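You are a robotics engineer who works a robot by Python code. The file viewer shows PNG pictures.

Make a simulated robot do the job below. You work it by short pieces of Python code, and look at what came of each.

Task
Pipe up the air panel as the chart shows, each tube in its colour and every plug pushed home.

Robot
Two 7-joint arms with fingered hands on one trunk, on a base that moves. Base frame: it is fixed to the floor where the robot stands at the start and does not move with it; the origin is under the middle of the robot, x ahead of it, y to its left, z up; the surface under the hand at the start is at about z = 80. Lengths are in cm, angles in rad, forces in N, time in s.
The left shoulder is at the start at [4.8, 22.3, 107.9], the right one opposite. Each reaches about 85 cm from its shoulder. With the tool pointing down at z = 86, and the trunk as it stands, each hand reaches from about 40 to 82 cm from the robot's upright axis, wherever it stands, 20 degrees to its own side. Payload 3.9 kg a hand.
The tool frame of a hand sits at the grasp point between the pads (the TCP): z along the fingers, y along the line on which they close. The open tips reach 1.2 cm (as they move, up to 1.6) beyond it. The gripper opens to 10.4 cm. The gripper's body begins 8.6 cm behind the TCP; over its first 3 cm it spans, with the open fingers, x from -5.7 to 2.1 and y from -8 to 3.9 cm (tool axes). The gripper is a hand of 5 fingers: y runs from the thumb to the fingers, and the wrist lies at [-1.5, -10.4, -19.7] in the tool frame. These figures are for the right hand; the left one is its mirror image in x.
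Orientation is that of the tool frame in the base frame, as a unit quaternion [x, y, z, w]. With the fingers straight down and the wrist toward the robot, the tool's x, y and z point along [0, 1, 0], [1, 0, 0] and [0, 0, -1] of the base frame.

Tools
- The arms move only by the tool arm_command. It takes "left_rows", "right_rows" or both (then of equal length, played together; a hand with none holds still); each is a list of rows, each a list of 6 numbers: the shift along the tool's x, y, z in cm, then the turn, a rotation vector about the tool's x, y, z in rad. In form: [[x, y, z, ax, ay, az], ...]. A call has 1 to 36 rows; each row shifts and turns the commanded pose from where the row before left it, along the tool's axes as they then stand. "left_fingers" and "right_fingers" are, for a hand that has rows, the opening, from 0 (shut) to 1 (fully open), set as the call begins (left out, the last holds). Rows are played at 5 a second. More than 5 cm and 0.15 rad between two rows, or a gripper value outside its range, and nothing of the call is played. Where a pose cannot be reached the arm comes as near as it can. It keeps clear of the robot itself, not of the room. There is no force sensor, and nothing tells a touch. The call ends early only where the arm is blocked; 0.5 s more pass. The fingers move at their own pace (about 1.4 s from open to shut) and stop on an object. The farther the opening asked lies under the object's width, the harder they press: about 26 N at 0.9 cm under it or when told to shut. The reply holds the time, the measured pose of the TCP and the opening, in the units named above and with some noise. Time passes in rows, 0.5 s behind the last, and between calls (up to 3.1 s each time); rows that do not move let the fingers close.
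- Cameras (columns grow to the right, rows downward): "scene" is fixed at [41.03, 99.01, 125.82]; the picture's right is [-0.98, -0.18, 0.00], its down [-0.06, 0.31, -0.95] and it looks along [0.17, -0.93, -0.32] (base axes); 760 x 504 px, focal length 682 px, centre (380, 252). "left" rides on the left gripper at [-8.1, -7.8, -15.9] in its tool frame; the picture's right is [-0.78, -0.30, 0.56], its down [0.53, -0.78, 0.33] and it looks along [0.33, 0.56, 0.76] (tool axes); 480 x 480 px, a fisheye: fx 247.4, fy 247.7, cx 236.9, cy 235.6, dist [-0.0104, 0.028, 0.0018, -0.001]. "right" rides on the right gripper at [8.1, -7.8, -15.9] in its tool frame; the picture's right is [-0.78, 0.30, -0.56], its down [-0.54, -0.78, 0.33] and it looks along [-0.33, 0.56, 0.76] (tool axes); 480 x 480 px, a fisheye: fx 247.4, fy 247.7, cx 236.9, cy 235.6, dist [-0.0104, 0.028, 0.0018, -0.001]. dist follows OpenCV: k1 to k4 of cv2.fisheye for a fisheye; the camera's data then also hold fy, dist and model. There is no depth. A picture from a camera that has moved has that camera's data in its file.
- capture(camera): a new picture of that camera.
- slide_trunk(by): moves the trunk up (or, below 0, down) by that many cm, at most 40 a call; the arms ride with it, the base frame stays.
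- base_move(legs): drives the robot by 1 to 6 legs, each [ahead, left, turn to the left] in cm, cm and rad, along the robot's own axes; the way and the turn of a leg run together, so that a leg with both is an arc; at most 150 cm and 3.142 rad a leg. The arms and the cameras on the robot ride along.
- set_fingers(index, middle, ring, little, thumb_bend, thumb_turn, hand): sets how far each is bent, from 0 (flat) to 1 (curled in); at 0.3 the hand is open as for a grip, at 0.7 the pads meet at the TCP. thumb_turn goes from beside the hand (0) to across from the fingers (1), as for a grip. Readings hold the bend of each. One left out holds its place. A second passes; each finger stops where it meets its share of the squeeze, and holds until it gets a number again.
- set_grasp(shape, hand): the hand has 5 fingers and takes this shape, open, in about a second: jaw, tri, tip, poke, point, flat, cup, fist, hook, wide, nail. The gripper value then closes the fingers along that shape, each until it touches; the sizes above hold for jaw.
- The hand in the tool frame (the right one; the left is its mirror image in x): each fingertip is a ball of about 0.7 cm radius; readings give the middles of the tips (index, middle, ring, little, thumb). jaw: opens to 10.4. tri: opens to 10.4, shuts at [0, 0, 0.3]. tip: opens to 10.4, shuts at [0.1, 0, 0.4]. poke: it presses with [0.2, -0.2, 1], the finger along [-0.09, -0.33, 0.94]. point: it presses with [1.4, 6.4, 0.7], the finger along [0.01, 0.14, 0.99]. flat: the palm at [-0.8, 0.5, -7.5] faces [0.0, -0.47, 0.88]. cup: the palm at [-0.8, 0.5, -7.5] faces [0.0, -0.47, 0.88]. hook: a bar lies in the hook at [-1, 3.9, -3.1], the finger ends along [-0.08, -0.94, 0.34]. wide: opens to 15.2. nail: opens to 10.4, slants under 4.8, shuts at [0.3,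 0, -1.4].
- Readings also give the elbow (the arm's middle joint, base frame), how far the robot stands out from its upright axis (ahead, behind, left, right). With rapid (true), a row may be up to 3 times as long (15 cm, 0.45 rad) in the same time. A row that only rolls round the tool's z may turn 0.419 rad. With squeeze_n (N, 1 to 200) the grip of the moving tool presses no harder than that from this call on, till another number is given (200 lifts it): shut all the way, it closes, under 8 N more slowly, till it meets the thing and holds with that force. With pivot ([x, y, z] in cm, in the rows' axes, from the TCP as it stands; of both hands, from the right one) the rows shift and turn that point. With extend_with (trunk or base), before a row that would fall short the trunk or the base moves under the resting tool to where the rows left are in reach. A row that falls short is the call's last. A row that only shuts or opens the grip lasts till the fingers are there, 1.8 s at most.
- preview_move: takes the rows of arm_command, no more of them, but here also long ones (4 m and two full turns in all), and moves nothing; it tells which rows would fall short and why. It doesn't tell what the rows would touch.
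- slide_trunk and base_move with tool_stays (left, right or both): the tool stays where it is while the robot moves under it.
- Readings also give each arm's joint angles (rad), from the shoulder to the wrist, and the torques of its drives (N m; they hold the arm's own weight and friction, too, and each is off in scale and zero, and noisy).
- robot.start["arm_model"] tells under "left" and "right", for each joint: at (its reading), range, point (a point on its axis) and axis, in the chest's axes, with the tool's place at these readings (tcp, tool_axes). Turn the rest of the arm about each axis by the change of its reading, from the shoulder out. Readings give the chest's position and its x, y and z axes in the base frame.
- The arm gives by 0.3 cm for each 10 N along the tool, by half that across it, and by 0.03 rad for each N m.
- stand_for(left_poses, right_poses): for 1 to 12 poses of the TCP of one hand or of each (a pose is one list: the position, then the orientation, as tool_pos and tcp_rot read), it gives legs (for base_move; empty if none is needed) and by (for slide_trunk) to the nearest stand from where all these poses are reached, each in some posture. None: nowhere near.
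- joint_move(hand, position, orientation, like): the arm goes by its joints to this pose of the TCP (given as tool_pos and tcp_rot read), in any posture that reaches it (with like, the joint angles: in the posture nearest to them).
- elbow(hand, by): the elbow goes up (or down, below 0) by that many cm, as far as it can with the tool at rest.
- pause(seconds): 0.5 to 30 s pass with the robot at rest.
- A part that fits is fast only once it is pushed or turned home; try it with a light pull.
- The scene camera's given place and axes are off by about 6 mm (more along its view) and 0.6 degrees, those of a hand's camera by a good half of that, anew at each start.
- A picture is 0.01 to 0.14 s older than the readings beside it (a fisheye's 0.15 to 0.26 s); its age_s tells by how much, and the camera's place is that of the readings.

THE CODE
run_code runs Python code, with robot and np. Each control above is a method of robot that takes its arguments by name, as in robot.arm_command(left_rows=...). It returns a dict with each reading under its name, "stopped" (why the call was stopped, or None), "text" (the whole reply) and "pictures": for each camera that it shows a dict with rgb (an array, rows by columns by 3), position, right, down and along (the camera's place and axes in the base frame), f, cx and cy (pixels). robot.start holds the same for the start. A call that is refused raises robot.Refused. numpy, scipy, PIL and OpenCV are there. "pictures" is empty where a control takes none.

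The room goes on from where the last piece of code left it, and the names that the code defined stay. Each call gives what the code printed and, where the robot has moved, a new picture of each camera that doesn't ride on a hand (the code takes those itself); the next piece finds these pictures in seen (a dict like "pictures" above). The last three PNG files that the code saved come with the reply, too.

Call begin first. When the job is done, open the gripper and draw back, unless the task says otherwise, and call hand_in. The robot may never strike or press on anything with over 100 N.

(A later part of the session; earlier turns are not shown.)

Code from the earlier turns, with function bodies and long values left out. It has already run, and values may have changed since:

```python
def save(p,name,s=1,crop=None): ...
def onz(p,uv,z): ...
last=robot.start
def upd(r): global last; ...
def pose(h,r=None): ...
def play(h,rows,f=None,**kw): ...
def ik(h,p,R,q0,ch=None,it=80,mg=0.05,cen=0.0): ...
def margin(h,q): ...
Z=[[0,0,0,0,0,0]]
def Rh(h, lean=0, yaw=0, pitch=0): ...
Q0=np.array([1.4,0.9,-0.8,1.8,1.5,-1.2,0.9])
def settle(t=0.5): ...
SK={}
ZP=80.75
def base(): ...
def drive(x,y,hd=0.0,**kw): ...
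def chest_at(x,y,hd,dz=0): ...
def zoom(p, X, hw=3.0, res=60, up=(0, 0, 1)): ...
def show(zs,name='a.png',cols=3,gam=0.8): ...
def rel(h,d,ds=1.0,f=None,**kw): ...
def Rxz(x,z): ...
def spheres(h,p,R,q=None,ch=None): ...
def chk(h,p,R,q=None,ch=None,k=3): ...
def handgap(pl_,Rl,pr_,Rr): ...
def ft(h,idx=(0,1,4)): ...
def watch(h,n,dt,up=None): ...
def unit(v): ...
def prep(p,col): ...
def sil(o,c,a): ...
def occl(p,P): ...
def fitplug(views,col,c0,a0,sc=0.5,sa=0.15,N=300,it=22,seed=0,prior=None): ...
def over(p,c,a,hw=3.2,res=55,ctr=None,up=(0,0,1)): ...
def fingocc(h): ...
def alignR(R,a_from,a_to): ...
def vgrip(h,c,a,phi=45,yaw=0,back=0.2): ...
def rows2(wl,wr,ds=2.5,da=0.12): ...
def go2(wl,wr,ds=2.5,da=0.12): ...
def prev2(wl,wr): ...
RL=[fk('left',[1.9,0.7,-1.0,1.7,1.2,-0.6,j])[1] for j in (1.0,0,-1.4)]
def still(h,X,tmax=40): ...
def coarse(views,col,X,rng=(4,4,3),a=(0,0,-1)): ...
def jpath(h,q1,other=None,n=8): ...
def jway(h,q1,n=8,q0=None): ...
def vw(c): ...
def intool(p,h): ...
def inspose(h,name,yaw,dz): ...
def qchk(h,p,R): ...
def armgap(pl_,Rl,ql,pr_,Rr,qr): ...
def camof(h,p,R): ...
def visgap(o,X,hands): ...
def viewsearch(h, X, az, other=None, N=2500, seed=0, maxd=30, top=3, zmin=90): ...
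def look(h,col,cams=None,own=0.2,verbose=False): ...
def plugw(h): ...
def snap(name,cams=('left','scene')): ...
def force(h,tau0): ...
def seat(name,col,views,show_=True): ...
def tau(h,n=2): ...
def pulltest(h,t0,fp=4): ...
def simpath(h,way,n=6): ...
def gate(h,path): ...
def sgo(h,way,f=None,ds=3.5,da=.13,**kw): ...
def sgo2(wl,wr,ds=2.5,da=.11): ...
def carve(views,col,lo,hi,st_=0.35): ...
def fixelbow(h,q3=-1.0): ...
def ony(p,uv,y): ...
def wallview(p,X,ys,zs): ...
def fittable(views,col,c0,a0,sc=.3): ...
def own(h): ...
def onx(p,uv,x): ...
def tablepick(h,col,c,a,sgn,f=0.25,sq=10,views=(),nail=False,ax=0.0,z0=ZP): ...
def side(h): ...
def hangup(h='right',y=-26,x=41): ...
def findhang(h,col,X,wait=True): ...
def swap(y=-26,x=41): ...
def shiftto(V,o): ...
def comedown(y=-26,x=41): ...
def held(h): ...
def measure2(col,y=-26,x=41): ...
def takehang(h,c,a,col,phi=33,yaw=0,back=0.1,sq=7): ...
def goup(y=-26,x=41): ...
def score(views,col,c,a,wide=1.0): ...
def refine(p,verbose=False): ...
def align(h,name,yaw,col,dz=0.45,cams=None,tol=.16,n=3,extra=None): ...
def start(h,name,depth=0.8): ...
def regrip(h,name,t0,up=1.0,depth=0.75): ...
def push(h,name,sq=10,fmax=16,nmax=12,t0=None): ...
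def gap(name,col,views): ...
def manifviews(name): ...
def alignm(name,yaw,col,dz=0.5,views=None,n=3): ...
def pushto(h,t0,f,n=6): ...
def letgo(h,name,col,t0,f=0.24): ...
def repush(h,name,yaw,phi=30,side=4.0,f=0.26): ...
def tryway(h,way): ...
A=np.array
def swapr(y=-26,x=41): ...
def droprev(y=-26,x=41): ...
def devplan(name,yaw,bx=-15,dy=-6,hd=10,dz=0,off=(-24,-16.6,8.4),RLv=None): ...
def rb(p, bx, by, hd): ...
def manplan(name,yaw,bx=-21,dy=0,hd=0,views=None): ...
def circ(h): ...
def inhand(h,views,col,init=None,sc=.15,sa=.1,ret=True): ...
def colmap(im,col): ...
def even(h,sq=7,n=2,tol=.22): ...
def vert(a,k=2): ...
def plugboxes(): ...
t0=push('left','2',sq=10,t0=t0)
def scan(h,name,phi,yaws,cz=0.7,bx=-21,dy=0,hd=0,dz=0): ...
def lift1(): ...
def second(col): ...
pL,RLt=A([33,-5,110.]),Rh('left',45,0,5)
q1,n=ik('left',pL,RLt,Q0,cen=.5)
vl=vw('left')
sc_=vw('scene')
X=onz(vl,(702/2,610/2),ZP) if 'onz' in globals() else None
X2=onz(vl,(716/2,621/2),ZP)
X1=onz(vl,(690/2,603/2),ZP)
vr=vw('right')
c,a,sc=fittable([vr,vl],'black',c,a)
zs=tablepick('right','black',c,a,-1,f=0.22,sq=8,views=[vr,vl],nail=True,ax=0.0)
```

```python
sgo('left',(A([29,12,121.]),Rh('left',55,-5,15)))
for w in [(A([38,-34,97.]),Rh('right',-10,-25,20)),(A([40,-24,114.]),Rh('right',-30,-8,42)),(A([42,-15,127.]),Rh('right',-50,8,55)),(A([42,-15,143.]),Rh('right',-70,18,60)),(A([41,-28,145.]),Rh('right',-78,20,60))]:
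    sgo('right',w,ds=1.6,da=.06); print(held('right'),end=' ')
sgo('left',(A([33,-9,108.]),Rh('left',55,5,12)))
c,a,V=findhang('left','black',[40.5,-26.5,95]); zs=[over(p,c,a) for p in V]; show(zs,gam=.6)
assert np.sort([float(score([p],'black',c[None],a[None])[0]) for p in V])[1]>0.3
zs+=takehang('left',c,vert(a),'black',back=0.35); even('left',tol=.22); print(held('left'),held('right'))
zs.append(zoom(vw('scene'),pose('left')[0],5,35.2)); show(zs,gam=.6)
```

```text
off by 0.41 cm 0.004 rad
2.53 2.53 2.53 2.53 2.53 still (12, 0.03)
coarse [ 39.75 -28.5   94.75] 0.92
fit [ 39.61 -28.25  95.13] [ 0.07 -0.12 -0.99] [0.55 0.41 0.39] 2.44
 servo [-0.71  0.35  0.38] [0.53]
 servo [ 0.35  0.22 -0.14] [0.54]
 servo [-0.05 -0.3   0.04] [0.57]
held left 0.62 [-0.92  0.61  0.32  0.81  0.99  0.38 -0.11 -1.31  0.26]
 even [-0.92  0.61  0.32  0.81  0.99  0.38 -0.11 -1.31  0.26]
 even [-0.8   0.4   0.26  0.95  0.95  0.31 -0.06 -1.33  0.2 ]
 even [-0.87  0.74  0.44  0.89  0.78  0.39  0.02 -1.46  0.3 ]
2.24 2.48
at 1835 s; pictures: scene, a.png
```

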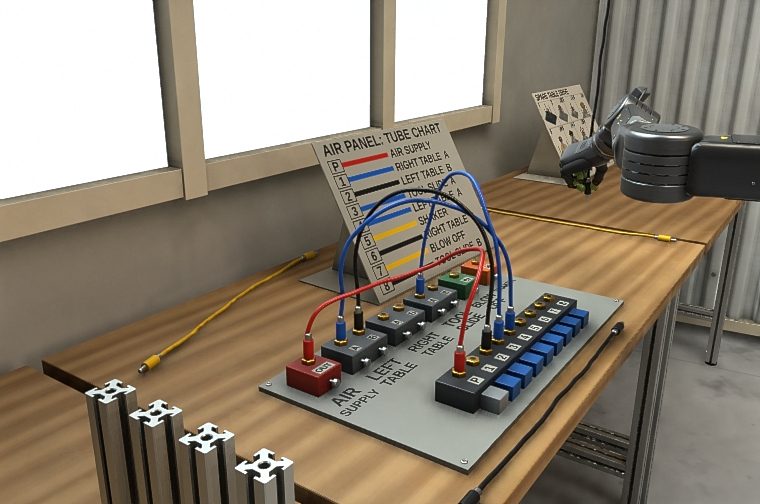

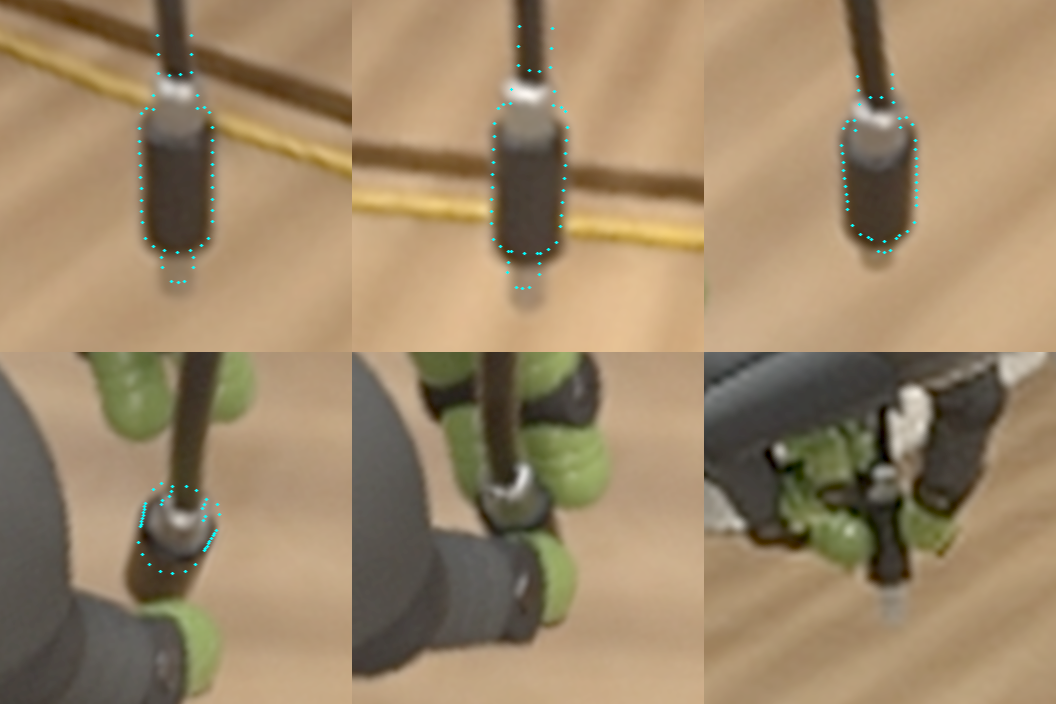

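```python
def second2(col):
    print(ft('left'))
    c,a,V=findhang('right',col,[40.5,-16,96]); zs=[over(p,c,a) for p in V]; show(zs,'b.png',gam=.6)
    assert np.sort([float(score([p],col,c[None],a[None])[0]) for p in V])[1]>0.3
    zs+=takehang('right',c,vert(a),col,back=0.15); even('right',tol=.25); print(held('left'),held('right'))
    zs.append(zoom(vw('scene'),pose('right')[0],5,35.2)); show(zs,'b.png',gam=.6)
    comedown()
    zs=measure2(col); show(zs,gam=.6); print(ft('left'),ft('right'))
swapr(); droprev(); second2('black')
```

```text
2.24 2.44 [ 1.35  0.7  -1.15  1.75  0.2  -0.19  1.6 ] [ 2.35  0.77 -1.44  1.65  1.05 -0.8  -0.07]
2.2 2.44 [ 2.14  0.75 -1.71  1.67  0.22 -0.13  1.17] [ 2.07  1.03 -1.35  2.03  0.69 -0.96  0.77]
2.12 2.52 [ 2.58  0.38 -2.02  1.21 -0.3   0.1   0.75] [ 1.72  1.05 -1.26  2.14  0.56 -0.97  1.57]
[-0.88  0.78  0.41  0.9   0.75  0.45  0.06 -1.31  0.29]
still (-1, np.float32(0.7939819))
coarse [ 42.   -16.25  96.25] 0.7
fit [ 42.   -16.16  96.45] [ 0.27 -0.07 -0.96] [0.58 0.46 0.55] 2.24
 servo [ 0.11  0.41 -0.04] [0.56]
 servo [ 0.01 -0.11 -0.1 ] [0.64]
held right 0.47 [ 0.88  0.81  0.35 -0.88  0.92  0.52 -0.08 -1.38  0.23]
 even [ 0.88  0.81  0.35 -0.88  0.92  0.52 -0.08 -1.38  0.23]
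2.25 2.3
max span 35.4
off by 0.42 cm 0.006 rad
2.25 2.3 [ 2.23  1.06 -1.94  1.71  1.97 -0.74  0.78]
[ 1.46  1.   -0.89  1.71  1.56 -1.16  0.89] [ 1.53  0.48 -1.11  1.57  1.1  -1.15  1.25]
right G [-0.16 -0.03  0.39] 1.28 c [-0.14  0.09  0.46] a [-0.45 -0.05  0.89] tip [-1.34 -0.03  2.82] phi 27 tilt -3 [0.29 0.47 0.53] rep 0.0
left G [-0.17 -0.08  0.41] 1.24 c [-0.11 -0.04  0.78] a [ 0.38 -0.06  0.92] tip [ 0.9  -0.19  3.22] phi 23 tilt -3 [0.4  0.52 0.53] rep 0.0
[-0.92  0.9   0.51  0.84  0.64  0.46 -0.08 -1.31  0.27] [ 0.88  0.72  0.49 -0.87  1.03  0.44  0.03 -1.3   0.25]
at 1935 s; pictures: scene, b.png, a.png
```

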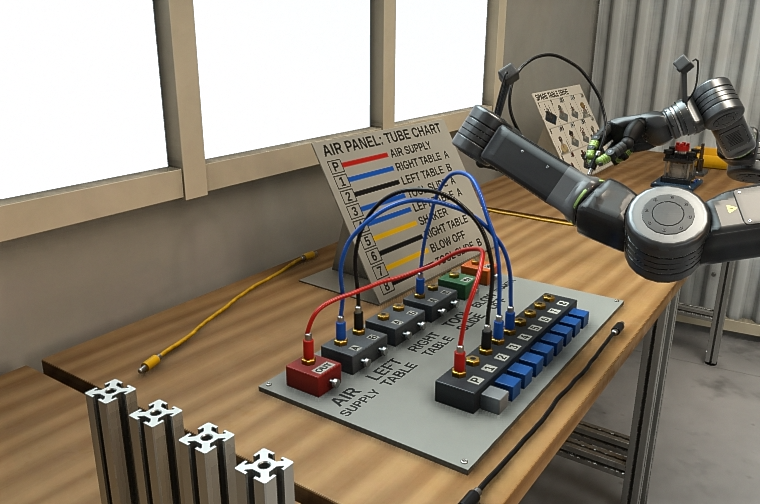

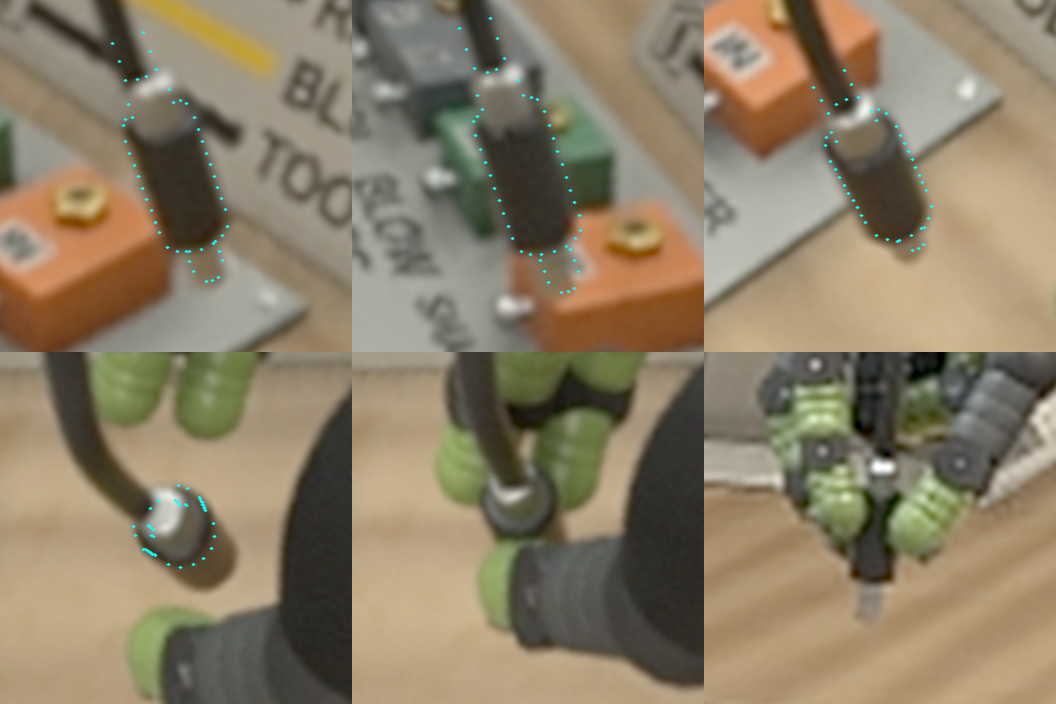

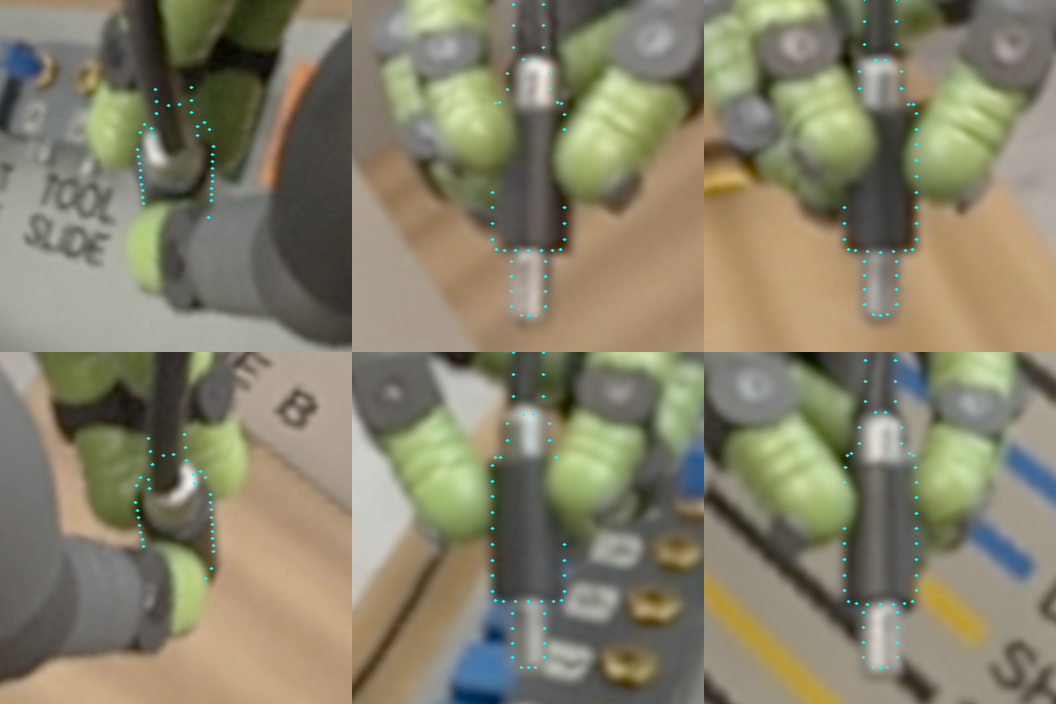

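```python
def devgo(name,yaw,col,rpre,lpre=None,dyv=-16.6,via=()):
    k=SK[name]; bx,by,hd=-15,k[1]-6,10; dh=hd-np.degrees(base()[2])
    sgo2((A([34,-8,106.]),Rh('left',55,0,5)),(A([40,-24,108.]),Rh('right',40,5)))
    sgo2((rb(lpre or [26,k[1]-10,104],bx,by,hd),Rh('left',58,5-dh,8)),(rb(rpre,bx,by,hd),Rh('right',32,25-dh,4))); print(held('left'),held('right'))
    drive(bx,by,hd); print(base(),held('left'),held('right'))
    pL=k+[-24,dyv,8.4]; RLv=Rh('left',78,5,12)
    p,R=inspose('right',name,yaw,2)
    sgo2((pL+[0,1,4],RLv),(p+via[0],R))
    sgo('left',(pL,RLv))
    for v in via[1:]: sgo('right',(p+v,R),ds=1.5)
    sgo('right',(p,R),ds=1.5); settle(); print(held('left'),held('right'))
    zs,V=look('right',col,verbose=True); print(plugw('right')[0]-k,plugw('right')[1]); show(zs,gam=.6); save(V[1],'b.png',1.5)
devplan('TB',28)
devgo('TB',28,'black',[45,0,106],via=([-1,-9,6],[0,-3,1]))
```

```text
L [ 0.36  0.05 -0.91  2.13 -0.1  -0.81  1.73] 0.0 [(4.1, 'manif', 'lPIP'), (5.8, 'sol', 'lMCP'), (7.7, 'plate', 'lPIP')]
L [ 0.3  -0.   -0.86  2.13 -0.06 -0.81  1.61] 0.0 [(4.1, 'manif', 'lPIP'), (5.8, 'sol', 'lMCP'), (7.7, 'plate', 'lPIP')]
R [50.23 14.27 88.15] [ 1.27  0.42 -0.94  1.22  1.24 -1.03  0.41] 0.0 [(2.6, 'pTA', 'iDIP'), (3.8, 'dev', 'iDIP'), (5.6, 'chart', 'lPIP')] (12.9, 'iPIP', 'wrist')
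2.22 2.15
[-15.2    8.59   0.17] 2.26 2.15
2.24 2.24
right [('5', [0.14, -0.08]), ('6', [0.14, -0.07]), ('RA', [0.11, -0.06]), ('RB', [0.12, -0.08]), ('BL', [0.13, -0.06]), ('SH', [0.14, -0.1])]
left [('5', [0.11, -0.03]), ('6', [0.1, -0.02]), ('7', [0.1, -0.01]), ('RB', [0.02, -0.13]), ('TB', [0.03, -0.11]), ('BL', [0.03, -0.03])]
right G [-0.13 -0.09  0.36] 1.25 c [-0.12 -0.01  0.37] a [-0.4  -0.03  0.92] tip [-1.17 -0.09  2.8 ] phi 24 tilt -2 [0.39 0.36 0.13] rep 0.0
[-0.05  0.11  2.11] [-0.01  0.06 -1.  ]
at 1949 s; pictures: scene, a.png, b.png
```

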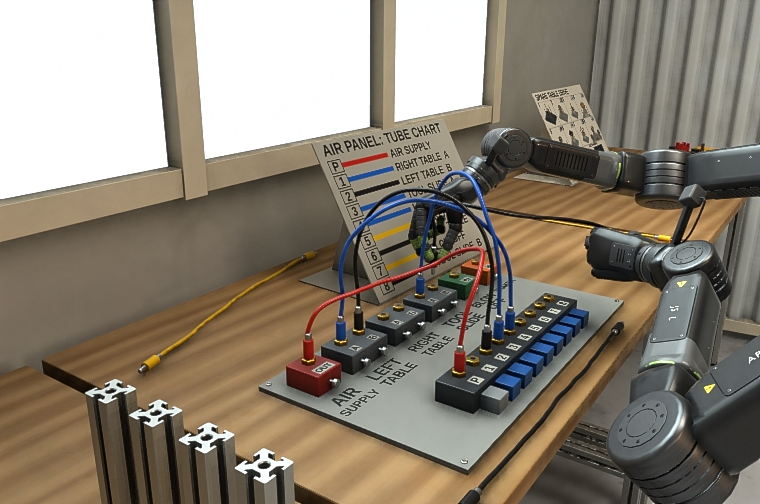

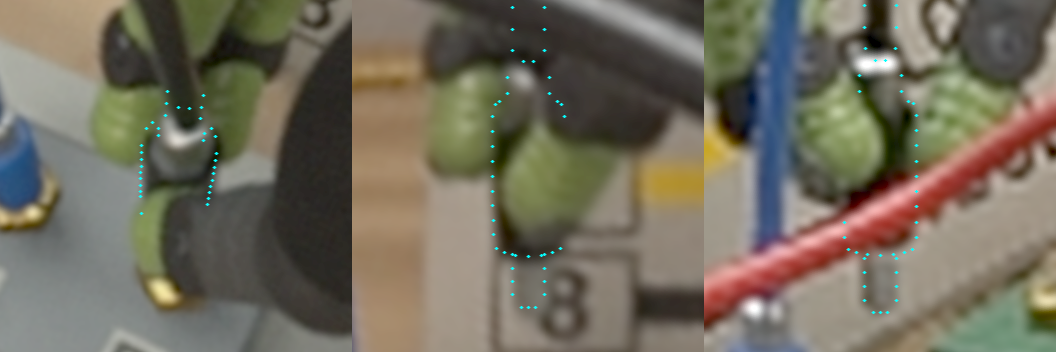

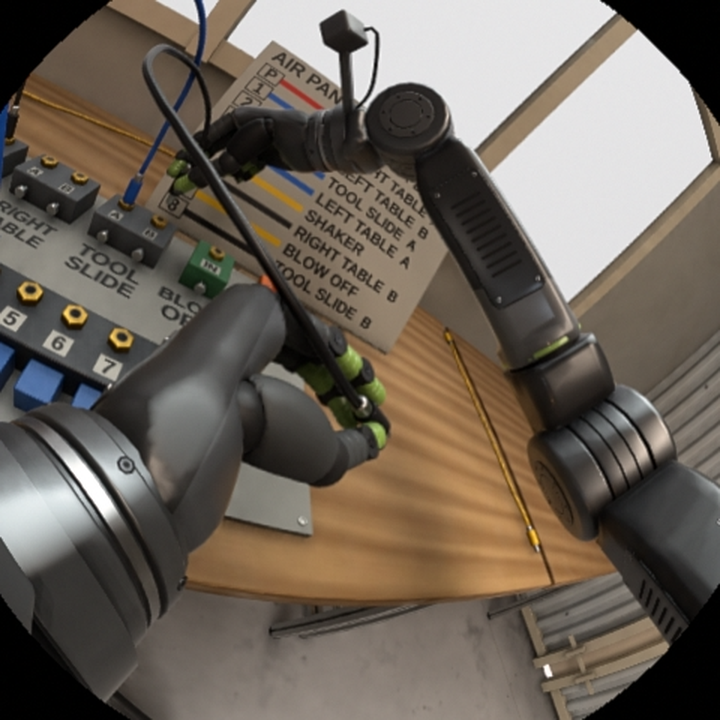

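```python
def devins(name,yaw,col):
    global t0
    zs=align('right',name,yaw,col,dz=0.55); show(zs,'b.png',gam=.6)
    t0=start('right',name,0.7)
    t0=push('right',name,t0=t0,sq=11)
    V=[refine(vw('left')),vw('scene')]; show(gap(name,col,V),gam=.6); print(ft('right'),ft('left'))
devins('TB',28,'black')
```

```text
right G [-0.11  0.04  0.34] 1.17 c [-0.07 -0.1   0.42] a [-0.37 -0.06  0.93] tip [-1.05 -0.27  2.88] phi 22 tilt -4 [0.39 0.38 0.41] rep 0.0
  off [-0.03  0.16  0.46] axis [-0.05  0.02 -1.  ]
0 tip [-0.09 -0.01 -0.08] F [-0.3  0.8  0.3] [ 0.8   0.65  0.35 -0.9   0.9   0.38  0.01 -1.35  0.32]
1 tip [-0.13 -0.11 -0.3 ] F [0.  1.  2.2] [ 0.86  0.59  0.31 -0.85  0.99  0.37  0.01 -1.35  0.32]
2 tip [ 0.04  0.02 -0.33] F [-0.   0.5  5.6] [ 0.74  0.6   0.37 -0.95  0.89  0.39  0.06 -1.23  0.25]
 cmd -0.35 tip [-0.05 -0.04 -0.72] F [-0.4  0.8  5.7] [ 0.56  0.91 -1.23]
 cmd -0.70 tip [ 0.01  0.08 -0.81] F [-0.2  2.   9.1] [ 0.56  0.89 -1.23]
 cmd -1.05 tip [-0.14 -0.   -0.83] F [-1.6 -0.6 11.9] [ 0.56  0.89 -1.23]
 cmd -1.25 tip [-0.16 -0.02 -0.88] F [-0.1  1.6 12.3] [ 0.56  0.89 -1.23]
 cmd -1.45 tip [-0.09  0.14 -1.  ] F [-1.7 -0.7 14.4] [ 0.56  0.96 -1.28]
 cmd -1.65 tip [-0.12  0.1  -1.42] F [-2.4 -1.3 12.5] [ 0.56  0.96 -1.28]
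TB gap 0.28 score 0.47
[ 0.96  0.56  0.37 -0.81  0.96  0.38  0.   -1.28  0.32] [-0.86  0.97  0.54  0.87  0.43  0.3  -0.01 -1.27  0.3 ]
at 1968 s; pictures: scene, b.png, a.png
```

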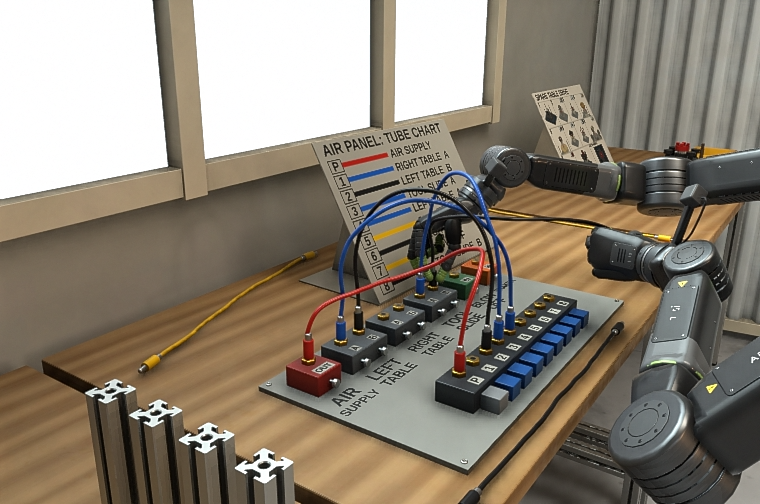

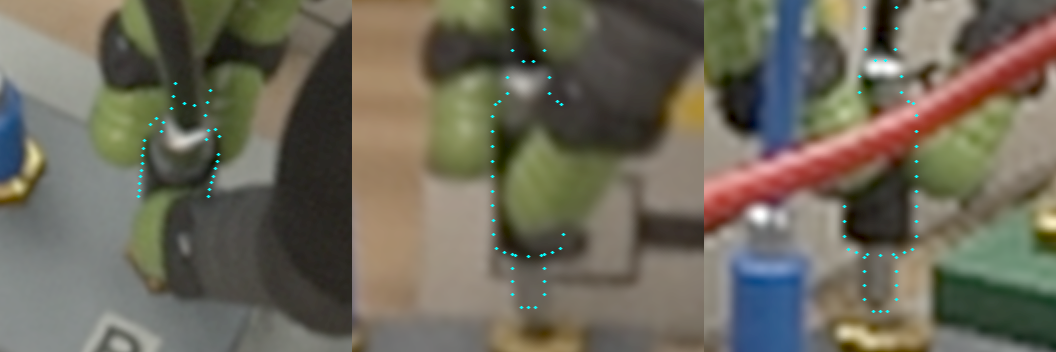

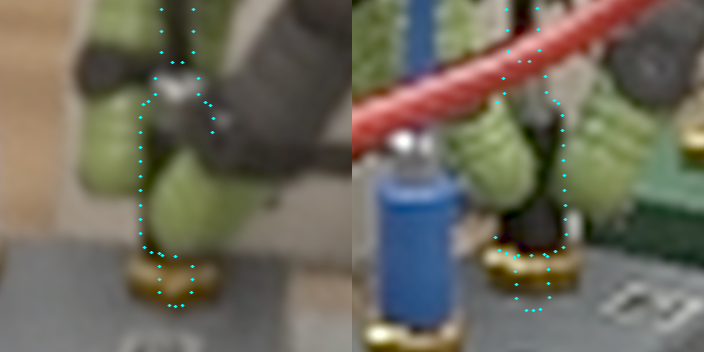

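```python
d=letgo('right','TB','black',t0); plugboxes()
rel('right',d*4+[-1,0,3],2); print(held('left'))
sgo('right',(A([41,-12,101.]),Rh('right',45,25,5)),ds=2.5)
k=SK['8']; VA=(k+[-12,-13.6,6],Rh('right',75,45,5)); VC=(k+[-22,-4,5],Rh('right',78,22,5))
sgo('left',(A([29,3,97.]),Rh('left',45,15,5)),ds=2); print(held('left'),ft('left'))
drive(-21,k[1],0,tool_stays='left')
sgo('right',(A([24,-14,98.]),Rh('right',65,35,5)))
sgo('left',inspose('left','8',15,2.5),ds=1.6); sgo('right',VA)
zs=alignm('8',15,'black',dz=0.6,views=(VA,VC),n=3); show(zs,gam=.6); print(ft('left'))
```

```text
home [-0.   1.  13.4] [-0.11  0.1  -1.44]
pull [-0.3 -0.1 -5.7] rose 0.25
again [-1.  -1.4 10.7] -0.06
2.24
2.24 [-0.86  0.97  0.54  0.87  0.43  0.3  -0.01 -1.27  0.3 ]
left G [-0.25 -0.12  0.42] 1.25 c [-0.25 -0.08  0.8 ] a [ 0.23 -0.07  0.97] tip [ 0.36 -0.25  3.38] phi 13 tilt -4 [0.38 0.62 0.42] rep 0.0
  off [ 0.12 -0.69  0.63] axis [ 0.03 -0.16 -0.99]
left G [-0.25 -0.12  0.42] 1.25 c [-0.19 -0.07  0.83] a [ 0.25 -0.07  0.97] tip [ 0.48 -0.26  3.39] phi 15 tilt -4 [0.3  0.4  0.62] rep 0.01
  off [0.03 0.2  0.54] axis [-0.01  0.02 -1.  ]
[-0.86  0.97  0.54  0.9   0.32  0.33 -0.01 -1.34  0.41]
at 2007 s; pictures: scene, a.png
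```

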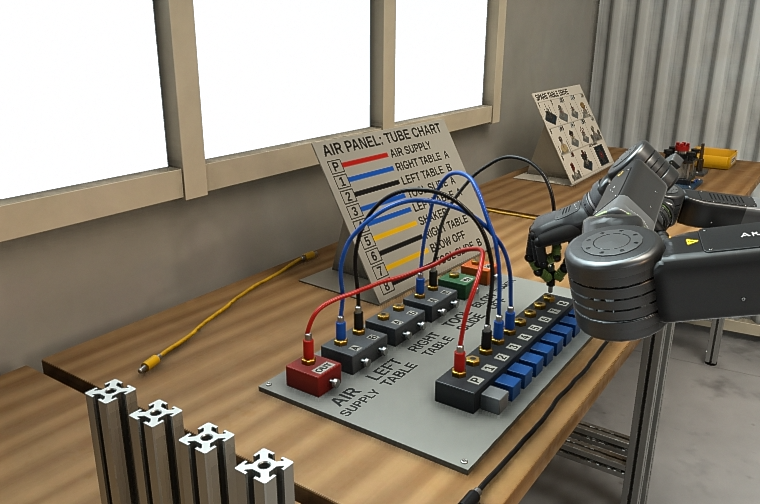

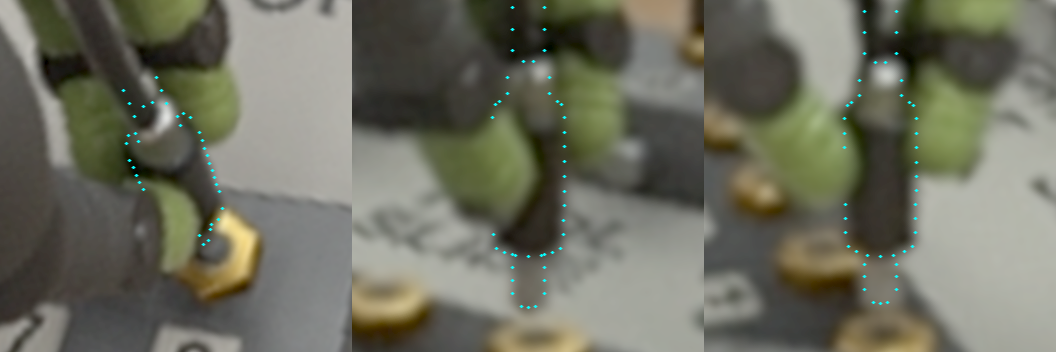

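```python
t0=start('left','8',0.7)
t0=push('left','8',sq=10,t0=t0); print(ft('left'))
V=[refine(vw('right')),vw('scene')]; show(gap('8','black',V),gam=.6)
```

```text
0 tip [-0.11 -0.02  0.16] F [ 0.9 -0.2 -1.2] [-0.91  0.93  0.51  0.92  0.27  0.27 -0.06 -1.2   0.26]
1 tip [-0.13 -0.04 -0.09] F [ 0.2 -0.2  0.5] [-0.99  0.86  0.46  0.92  0.27  0.27 -0.03 -1.26  0.29]
2 tip [ 0.02  0.09 -0.36] F [1.6 0.1 2.3] [-0.93  1.02  0.52  0.92  0.29  0.18 -0.03 -1.26  0.29]
3 tip [-0.03  0.06 -0.63] F [-0.5  2.1  3.8] [-0.93  1.02  0.52  0.93  0.32  0.18 -0.03 -1.26  0.29]
4 tip [ 0.06  0.03 -0.72] F [-0.9  1.4  6.2] [-0.93  1.02  0.52  0.93  0.32  0.18 -0.03 -1.26  0.29]
 cmd -0.35 tip [ 0.09  0.01 -0.87] F [-0.9  1.   9.7] [ 0.97  0.17 -1.06]
 cmd -0.70 tip [-0.02  0.08 -1.08] F [-0.4  0.9 13.7] [ 0.97  0.16 -1.06]
 cmd -0.90 tip [-0.07  0.03 -1.47] F [-1.1  1.5 10.8] [ 0.97  0.16 -1.06]
[-0.91  0.97  0.53  0.83  0.16  0.23  0.02 -1.06  0.2 ]
8 gap 0.26 score 0.47
at 2019 s; pictures: scene, a.png
```

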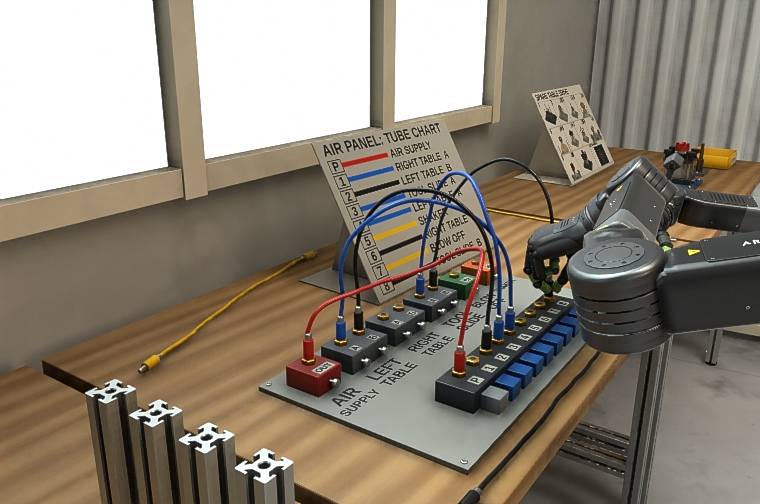

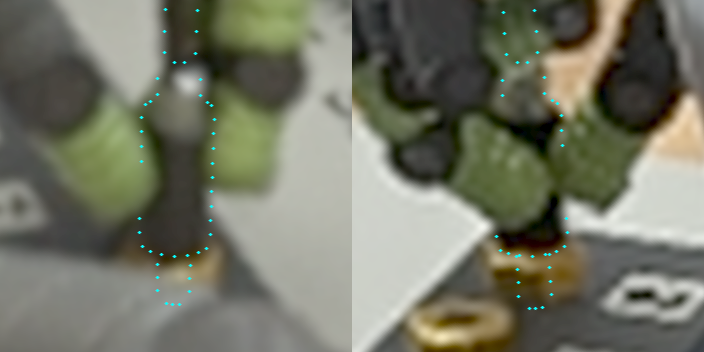

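```python
d=letgo('left','8','black',t0); plugboxes()
rel('left',d*1.5+[-1,0,0.5],1); rel('left',[-7,0,2],1.5)
sgo('right',(A([24,-20,103.]),Rh('right',55,25,10)))
sgo('left',(A([25,6,104.]),Rh('left',50,5,10)))
drive(-18,-26,0); settle(); v3=vw('scene')
zs=gap('8','black',[v3])+gap('TB','black',[v3])+gap('TA','blue',[v3]); show(zs,'b.png',gam=.6)
print(fixelbow('left'))
upd(robot.set_grasp(shape='nail',hand='right')); play('right',Z,0.22); play('left',Z,0.36)
sgo('left',(A([34,-22,108.]),Rh('left',55,5,12)))
sgo('right',[(A([29,-52,98.]),Rh('right',25,60,0)),(A([28.6,-50,91.]),Rh('right',0,90,0))]); settle()
vr=vw('right'); vl=vw('left'); print(A(last['right_joint angles']))
c,a,sc=fittable([vr,vl],'yellow',[28.6,-49.9,ZP],unit([-1,0,0]),.5); print(c,a,sc); show([over(p,c,a,up=(1,0,0)) for p in (vr,vl)])
```

```text
home [-1.7  1.  13.6] [ 0.    0.08 -1.58]
pull [-0.2  2.6 -5.5] rose 0.17
again [-0.7  1.9 10.6] 0.07
8 gap 0.28 score 0.80
TB gap 0.34 score 0.75
TA gap 0.32 score 0.70
[ 1.34  0.6  -0.99  2.32  0.65 -1.41  1.96]
[ 1.11  0.9  -0.68  1.67  1.78 -1.62 -0.89]
[ 28.66 -49.98  80.74] [-1.   -0.03  0.  ] [0.52 0.49]
at 2049 s; pictures: scene, b.png, a.png
```

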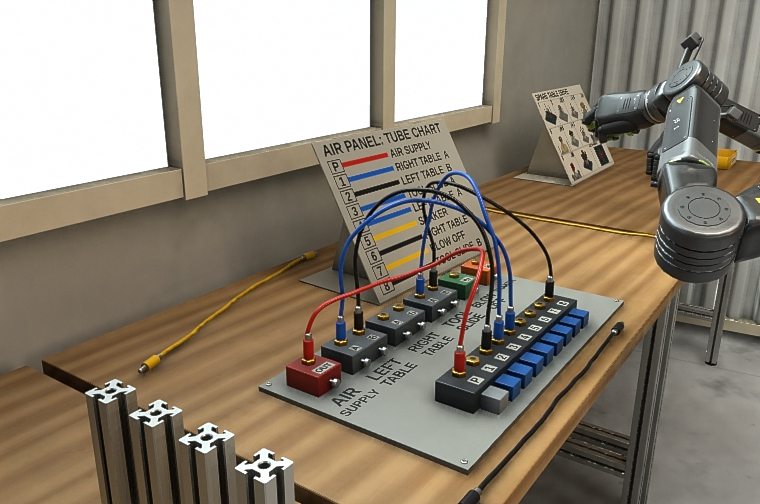

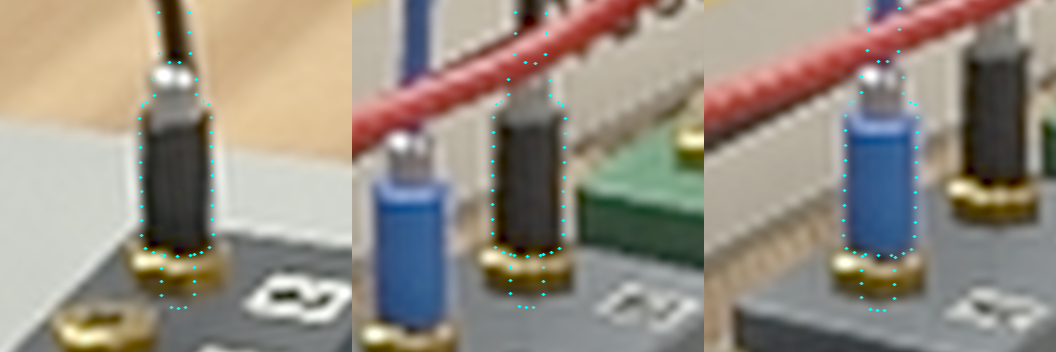

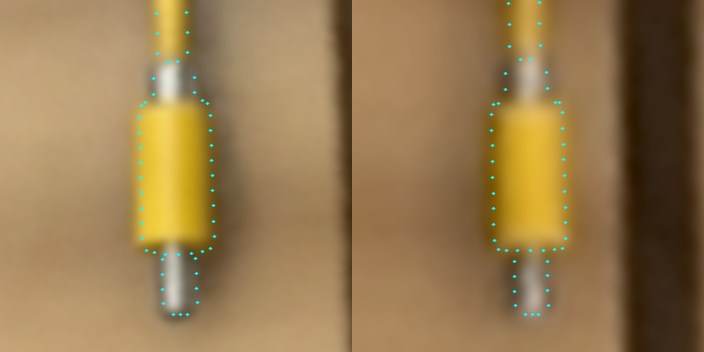

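```python
zs=tablepick('right','yellow',c,a,+1,f=0.2,sq=8,views=[vr,vl],nail=True,ax=0.0); show(zs,'b.png')
sgo('right',(pose('right')[0]+[0,4,7],Rh('right',5,82)),ds=1.5,da=.07); print(held('right'))
sgo('left',(A([34,-12,110.]),Rh('left',55,5,12)))
sgo('right',(A([30,-40,97.]),Rh('right',15,65)),ds=1.5,da=.07); print(held('right'))
drive(-17.3,-20,0,tool_stays='right'); print(held('right'))
for w in ((A([33,-34,108.]),Rh('right',30,40)),(A([37,-29,125.]),Rh('right',55,5,10)),(A([41,-26,145.]),Rh('right',80,-30,10))):
    sgo('right',w,ds=1.8,da=.08); print(held('right'))
c,a,V=findhang('left','yellow',[40.5,-27,95]); zs=[over(p,c,a) for p in V]; show(zs)
```

```text
plug [ 28.66 -50.01  80.74] [-1.   -0.04  0.  ] [0.51 0.48 0.4  0.37]
 z 79.34 [-1.4 -2.7  5.2] [ 0.31  1.66 -1.38 -0.86 -0.46 -4.67  0.16 -1.81 -1.47]
held 0.91 [ 0.37  1.16 -1.35 -0.8  -0.39 -5.89  0.28 -1.29 -1.49]
2.45
2.25
2.22
2.22
2.22
2.4
still (28, 0.051)
coarse [ 40.25 -28.    94.75] 1.0
fit [ 40.22 -28.05  94.94] [ 0.06 -0.04 -1.  ] [0.43 0.55 0.59] 2.31
at 2115 s; pictures: scene, b.png, a.png
```

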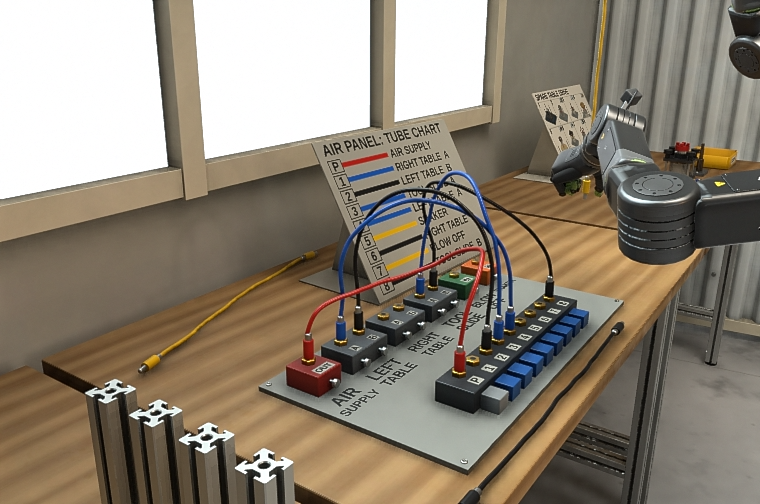

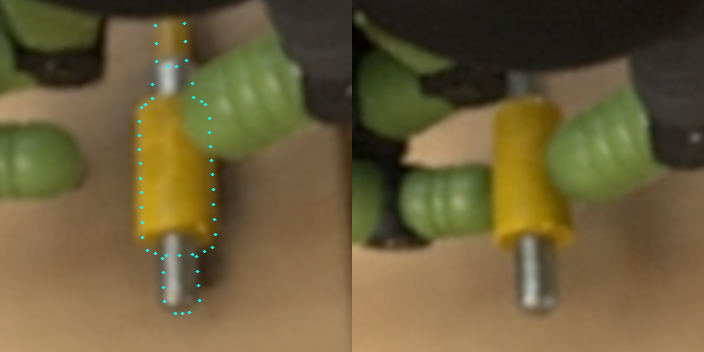

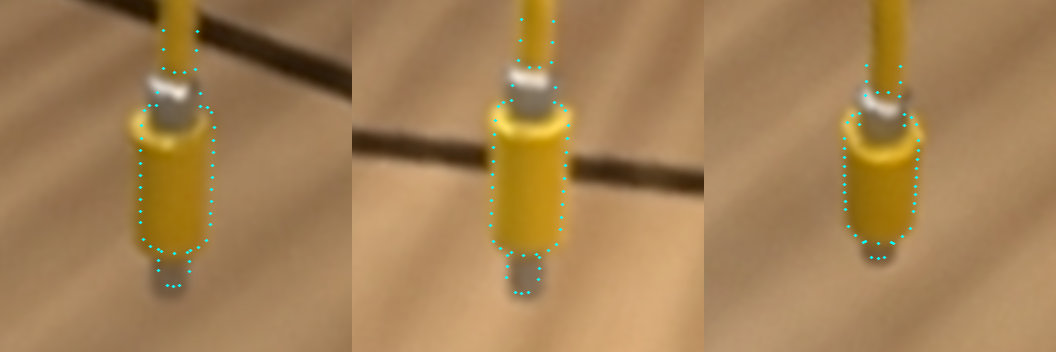

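```python
def vgrip(h,c,a,phi=45,yaw=0,back=0.2):
    R=alignR(Rh(h,phi,yaw),np.array([0,0,-1.]),a); n=unit(R[:,0]-a*(R[:,0]@a))
    return c-back*a-R@[0,0,0.38]+(0.3*n if h=='left' else 0),R
zs=takehang('left',c,vert(a),'yellow',back=0.35); even('left',tol=.22); print(held('left'),held('right'))
zs.append(zoom(vw('scene'),pose('left')[0],5,35.2)); show(zs)
D=A([0,0,0]); R0=pose('right')[1]
wn=[(A([36,-27,111.]),Rh('right',40,30,5)),(A([34,-21,101.]),Rh('right',0,75))]
for p,R in wn: print(ik('right',p,R,Q0,cen=.4))
```

```text
servo [ 0.25 -0.05 -0.09] [0.52]
 servo [ 0.01 -0.12  0.05] [0.53]
held left 0.62 [-0.87  0.76  0.41  0.89  0.9   0.41  0.04 -1.31  0.29]
 even [-0.87  0.76  0.41  0.89  0.9   0.41  0.04 -1.31  0.29]
2.21 2.29
(array([ 1.53,  0.67, -0.82,  1.57,  1.71, -1.29,  0.62]), np.float64(3.420380988489955e-12))
(array([ 1.63,  0.47, -1.12,  1.54,  1.66, -1.37, -0.23]), np.float64(7.148842891149057e-11))
at 2123 s; pictures: scene, a.png
```

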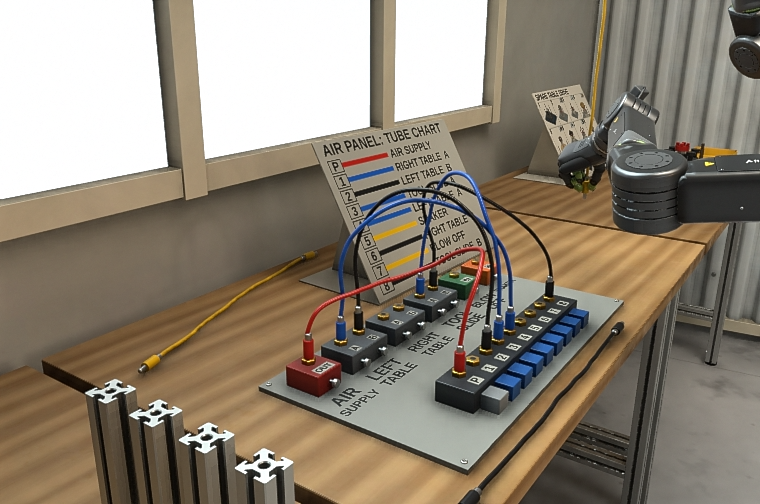

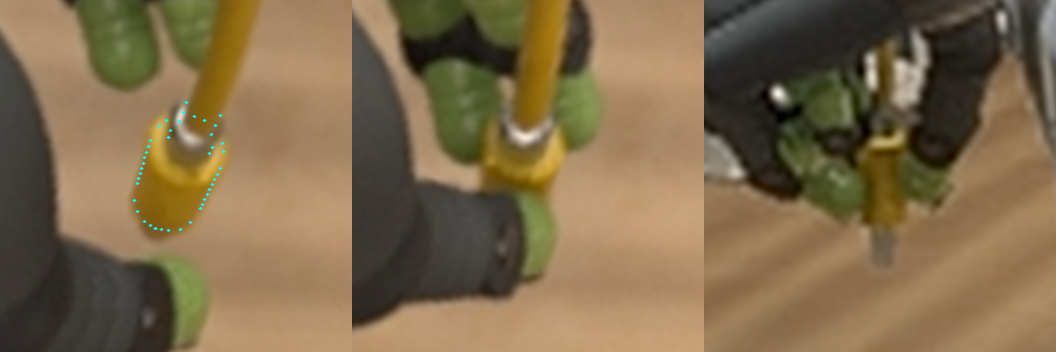

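```python
def swapn(y=-26,x=41):
    D=np.array([x-41,y+26,0]); R0=pose('right')[1]
    wl=[([42,-17,109],RL[0]),([44,-13,125],RL[1]),([46,-17,145],RL[2])]
    wr=[([40,-31,139],R0),([38,-37,127],R0),([37,-35,119],Rh('right',65,-10,8))]
    for a_,b_ in zip(wl,wr):
        sgo2((a_[0]+D,a_[1]),(b_[0]+D,b_[1]),2,0.1); print(held('left'),held('right'))
    sgo('right',[(A([35,-28,111.])+D,Rh('right',38,30,5)),(A([34,-22,102.])+D,Rh('right',0,75))],ds=1.6,da=.08); print(held('left'),held('right'),ft('left'))
swapn(); settle(); save(vw('scene'),'a.png',3,(480,0,760,260)); save(vw('right'),'b.png',1.5)
```

```text
2.22 2.29
2.29 2.28
2.23 2.22
2.18 2.29 [-0.92  0.71  0.37  0.89  0.9   0.41  0.11 -1.28  0.32]
at 2141 s; pictures: scene, a.png, b.png
```

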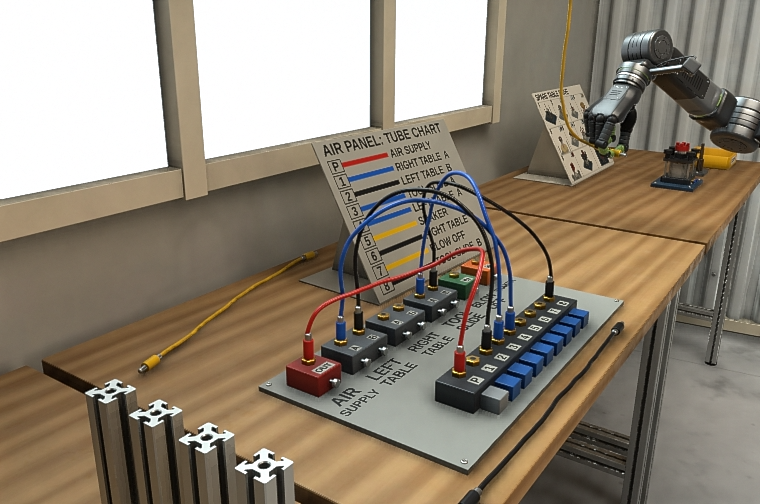

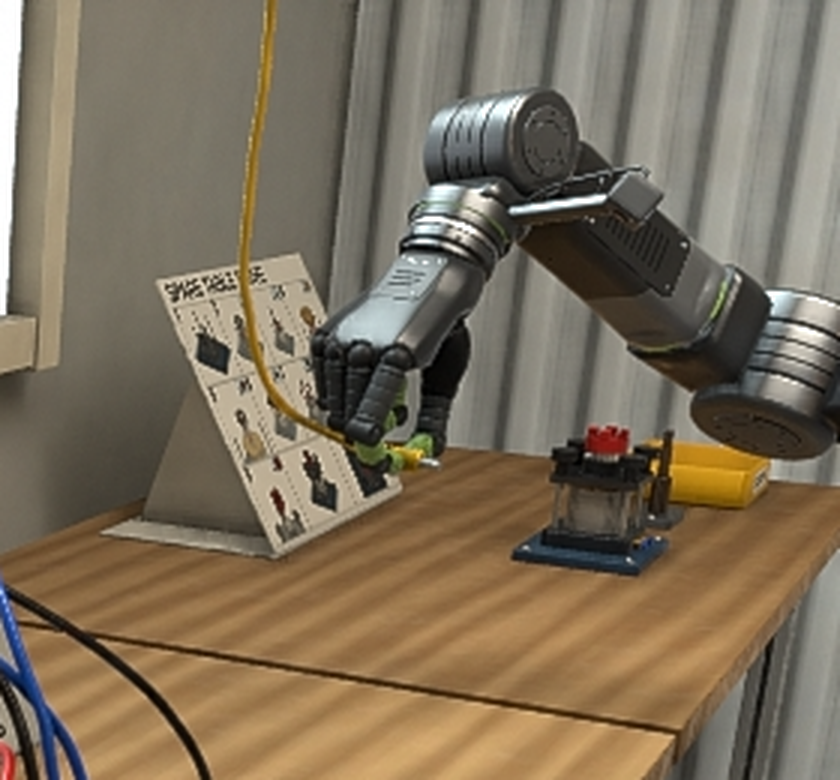

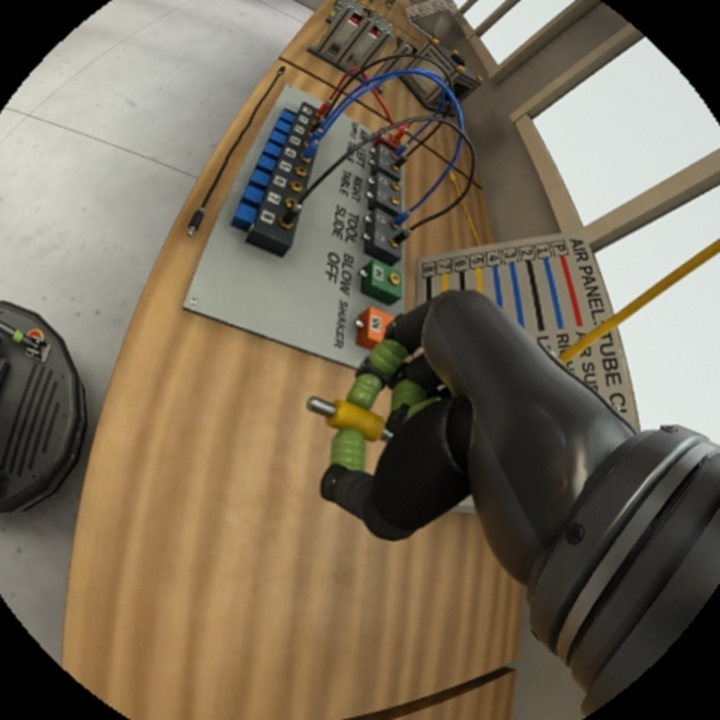

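```python
def dropn(y=-26,x=41):
    D=np.array([x-41,y+26,0])
    sgo('right',(A([34.5,-20.5,100.5])+D,Rh('right',-4,75)),ds=1); held('left')
    play('right',Z,0.4); sgo('right',[(A([31,-27,102.])+D,Rh('right',5,65)),(A([34,-32,101.])+D,Rh('right',45,15,3))],ds=2.5)
    upd(robot.set_grasp(shape='tri',hand='right')); play('right',Z,0.36); held('left')
dropn(); second2('yellow')
```

```text
[-0.92  0.71  0.37  0.83  0.91  0.43 -0.11 -1.32  0.29]
still (17, 0.051)
coarse [ 39.75 -16.5   97.5 ] 0.99
fit [ 39.84 -16.29  97.56] [ 0.02 -0.22 -0.97] [0.54 0.47 0.45] 2.09
 servo [ 0.6  -0.05  0.2 ] [0.55]
 servo [-0.2   0.07 -0.22] [0.53]
 servo [-0.01  0.01  0.05] [0.54]
held right 0.63 [ 0.98  0.88  0.46 -0.96  0.41  0.31 -0.01 -1.25  0.22]
 even [ 0.98  0.88  0.46 -0.96  0.41  0.31 -0.01 -1.25  0.22]
 even [ 0.88  0.4   0.31 -0.81  0.99  0.33  0.08 -1.2   0.31]
 even [ 0.96  0.86  0.51 -0.83  0.84  0.38  0.04 -1.39  0.28]
2.19 2.25
max span 35.1
2.14 2.27 [ 2.26  1.14 -1.96  1.76  1.96 -0.75  0.77]
[ 1.36  1.04 -0.77  1.77  1.56 -1.19  0.88] [ 1.54  0.47 -1.13  1.62  1.08 -1.17  1.32]
right G [-0.01 -0.12  0.37] 1.27 c [-0.26 -0.35  0.95] a [-0.56 -0.12  0.82] tip [-1.73 -0.66  3.13] phi 34 tilt -7 [0.11 0.39 0.52] rep 0.0
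left G [ 0.16 -0.02  0.35] 1.17 c [0.03 0.03 0.39] a [ 0.33 -0.11  0.94] tip [ 0.92 -0.27  2.87] phi 20 tilt -7 [0.08 0.49 0.26] rep 0.0
[-0.91  0.45  0.35  0.94  0.86  0.42 -0.06 -1.17  0.29] [ 0.95  0.71  0.37 -0.85  0.83  0.38 -0.03 -1.39  0.35]
at 2212 s; pictures: scene, b.png, a.png
```

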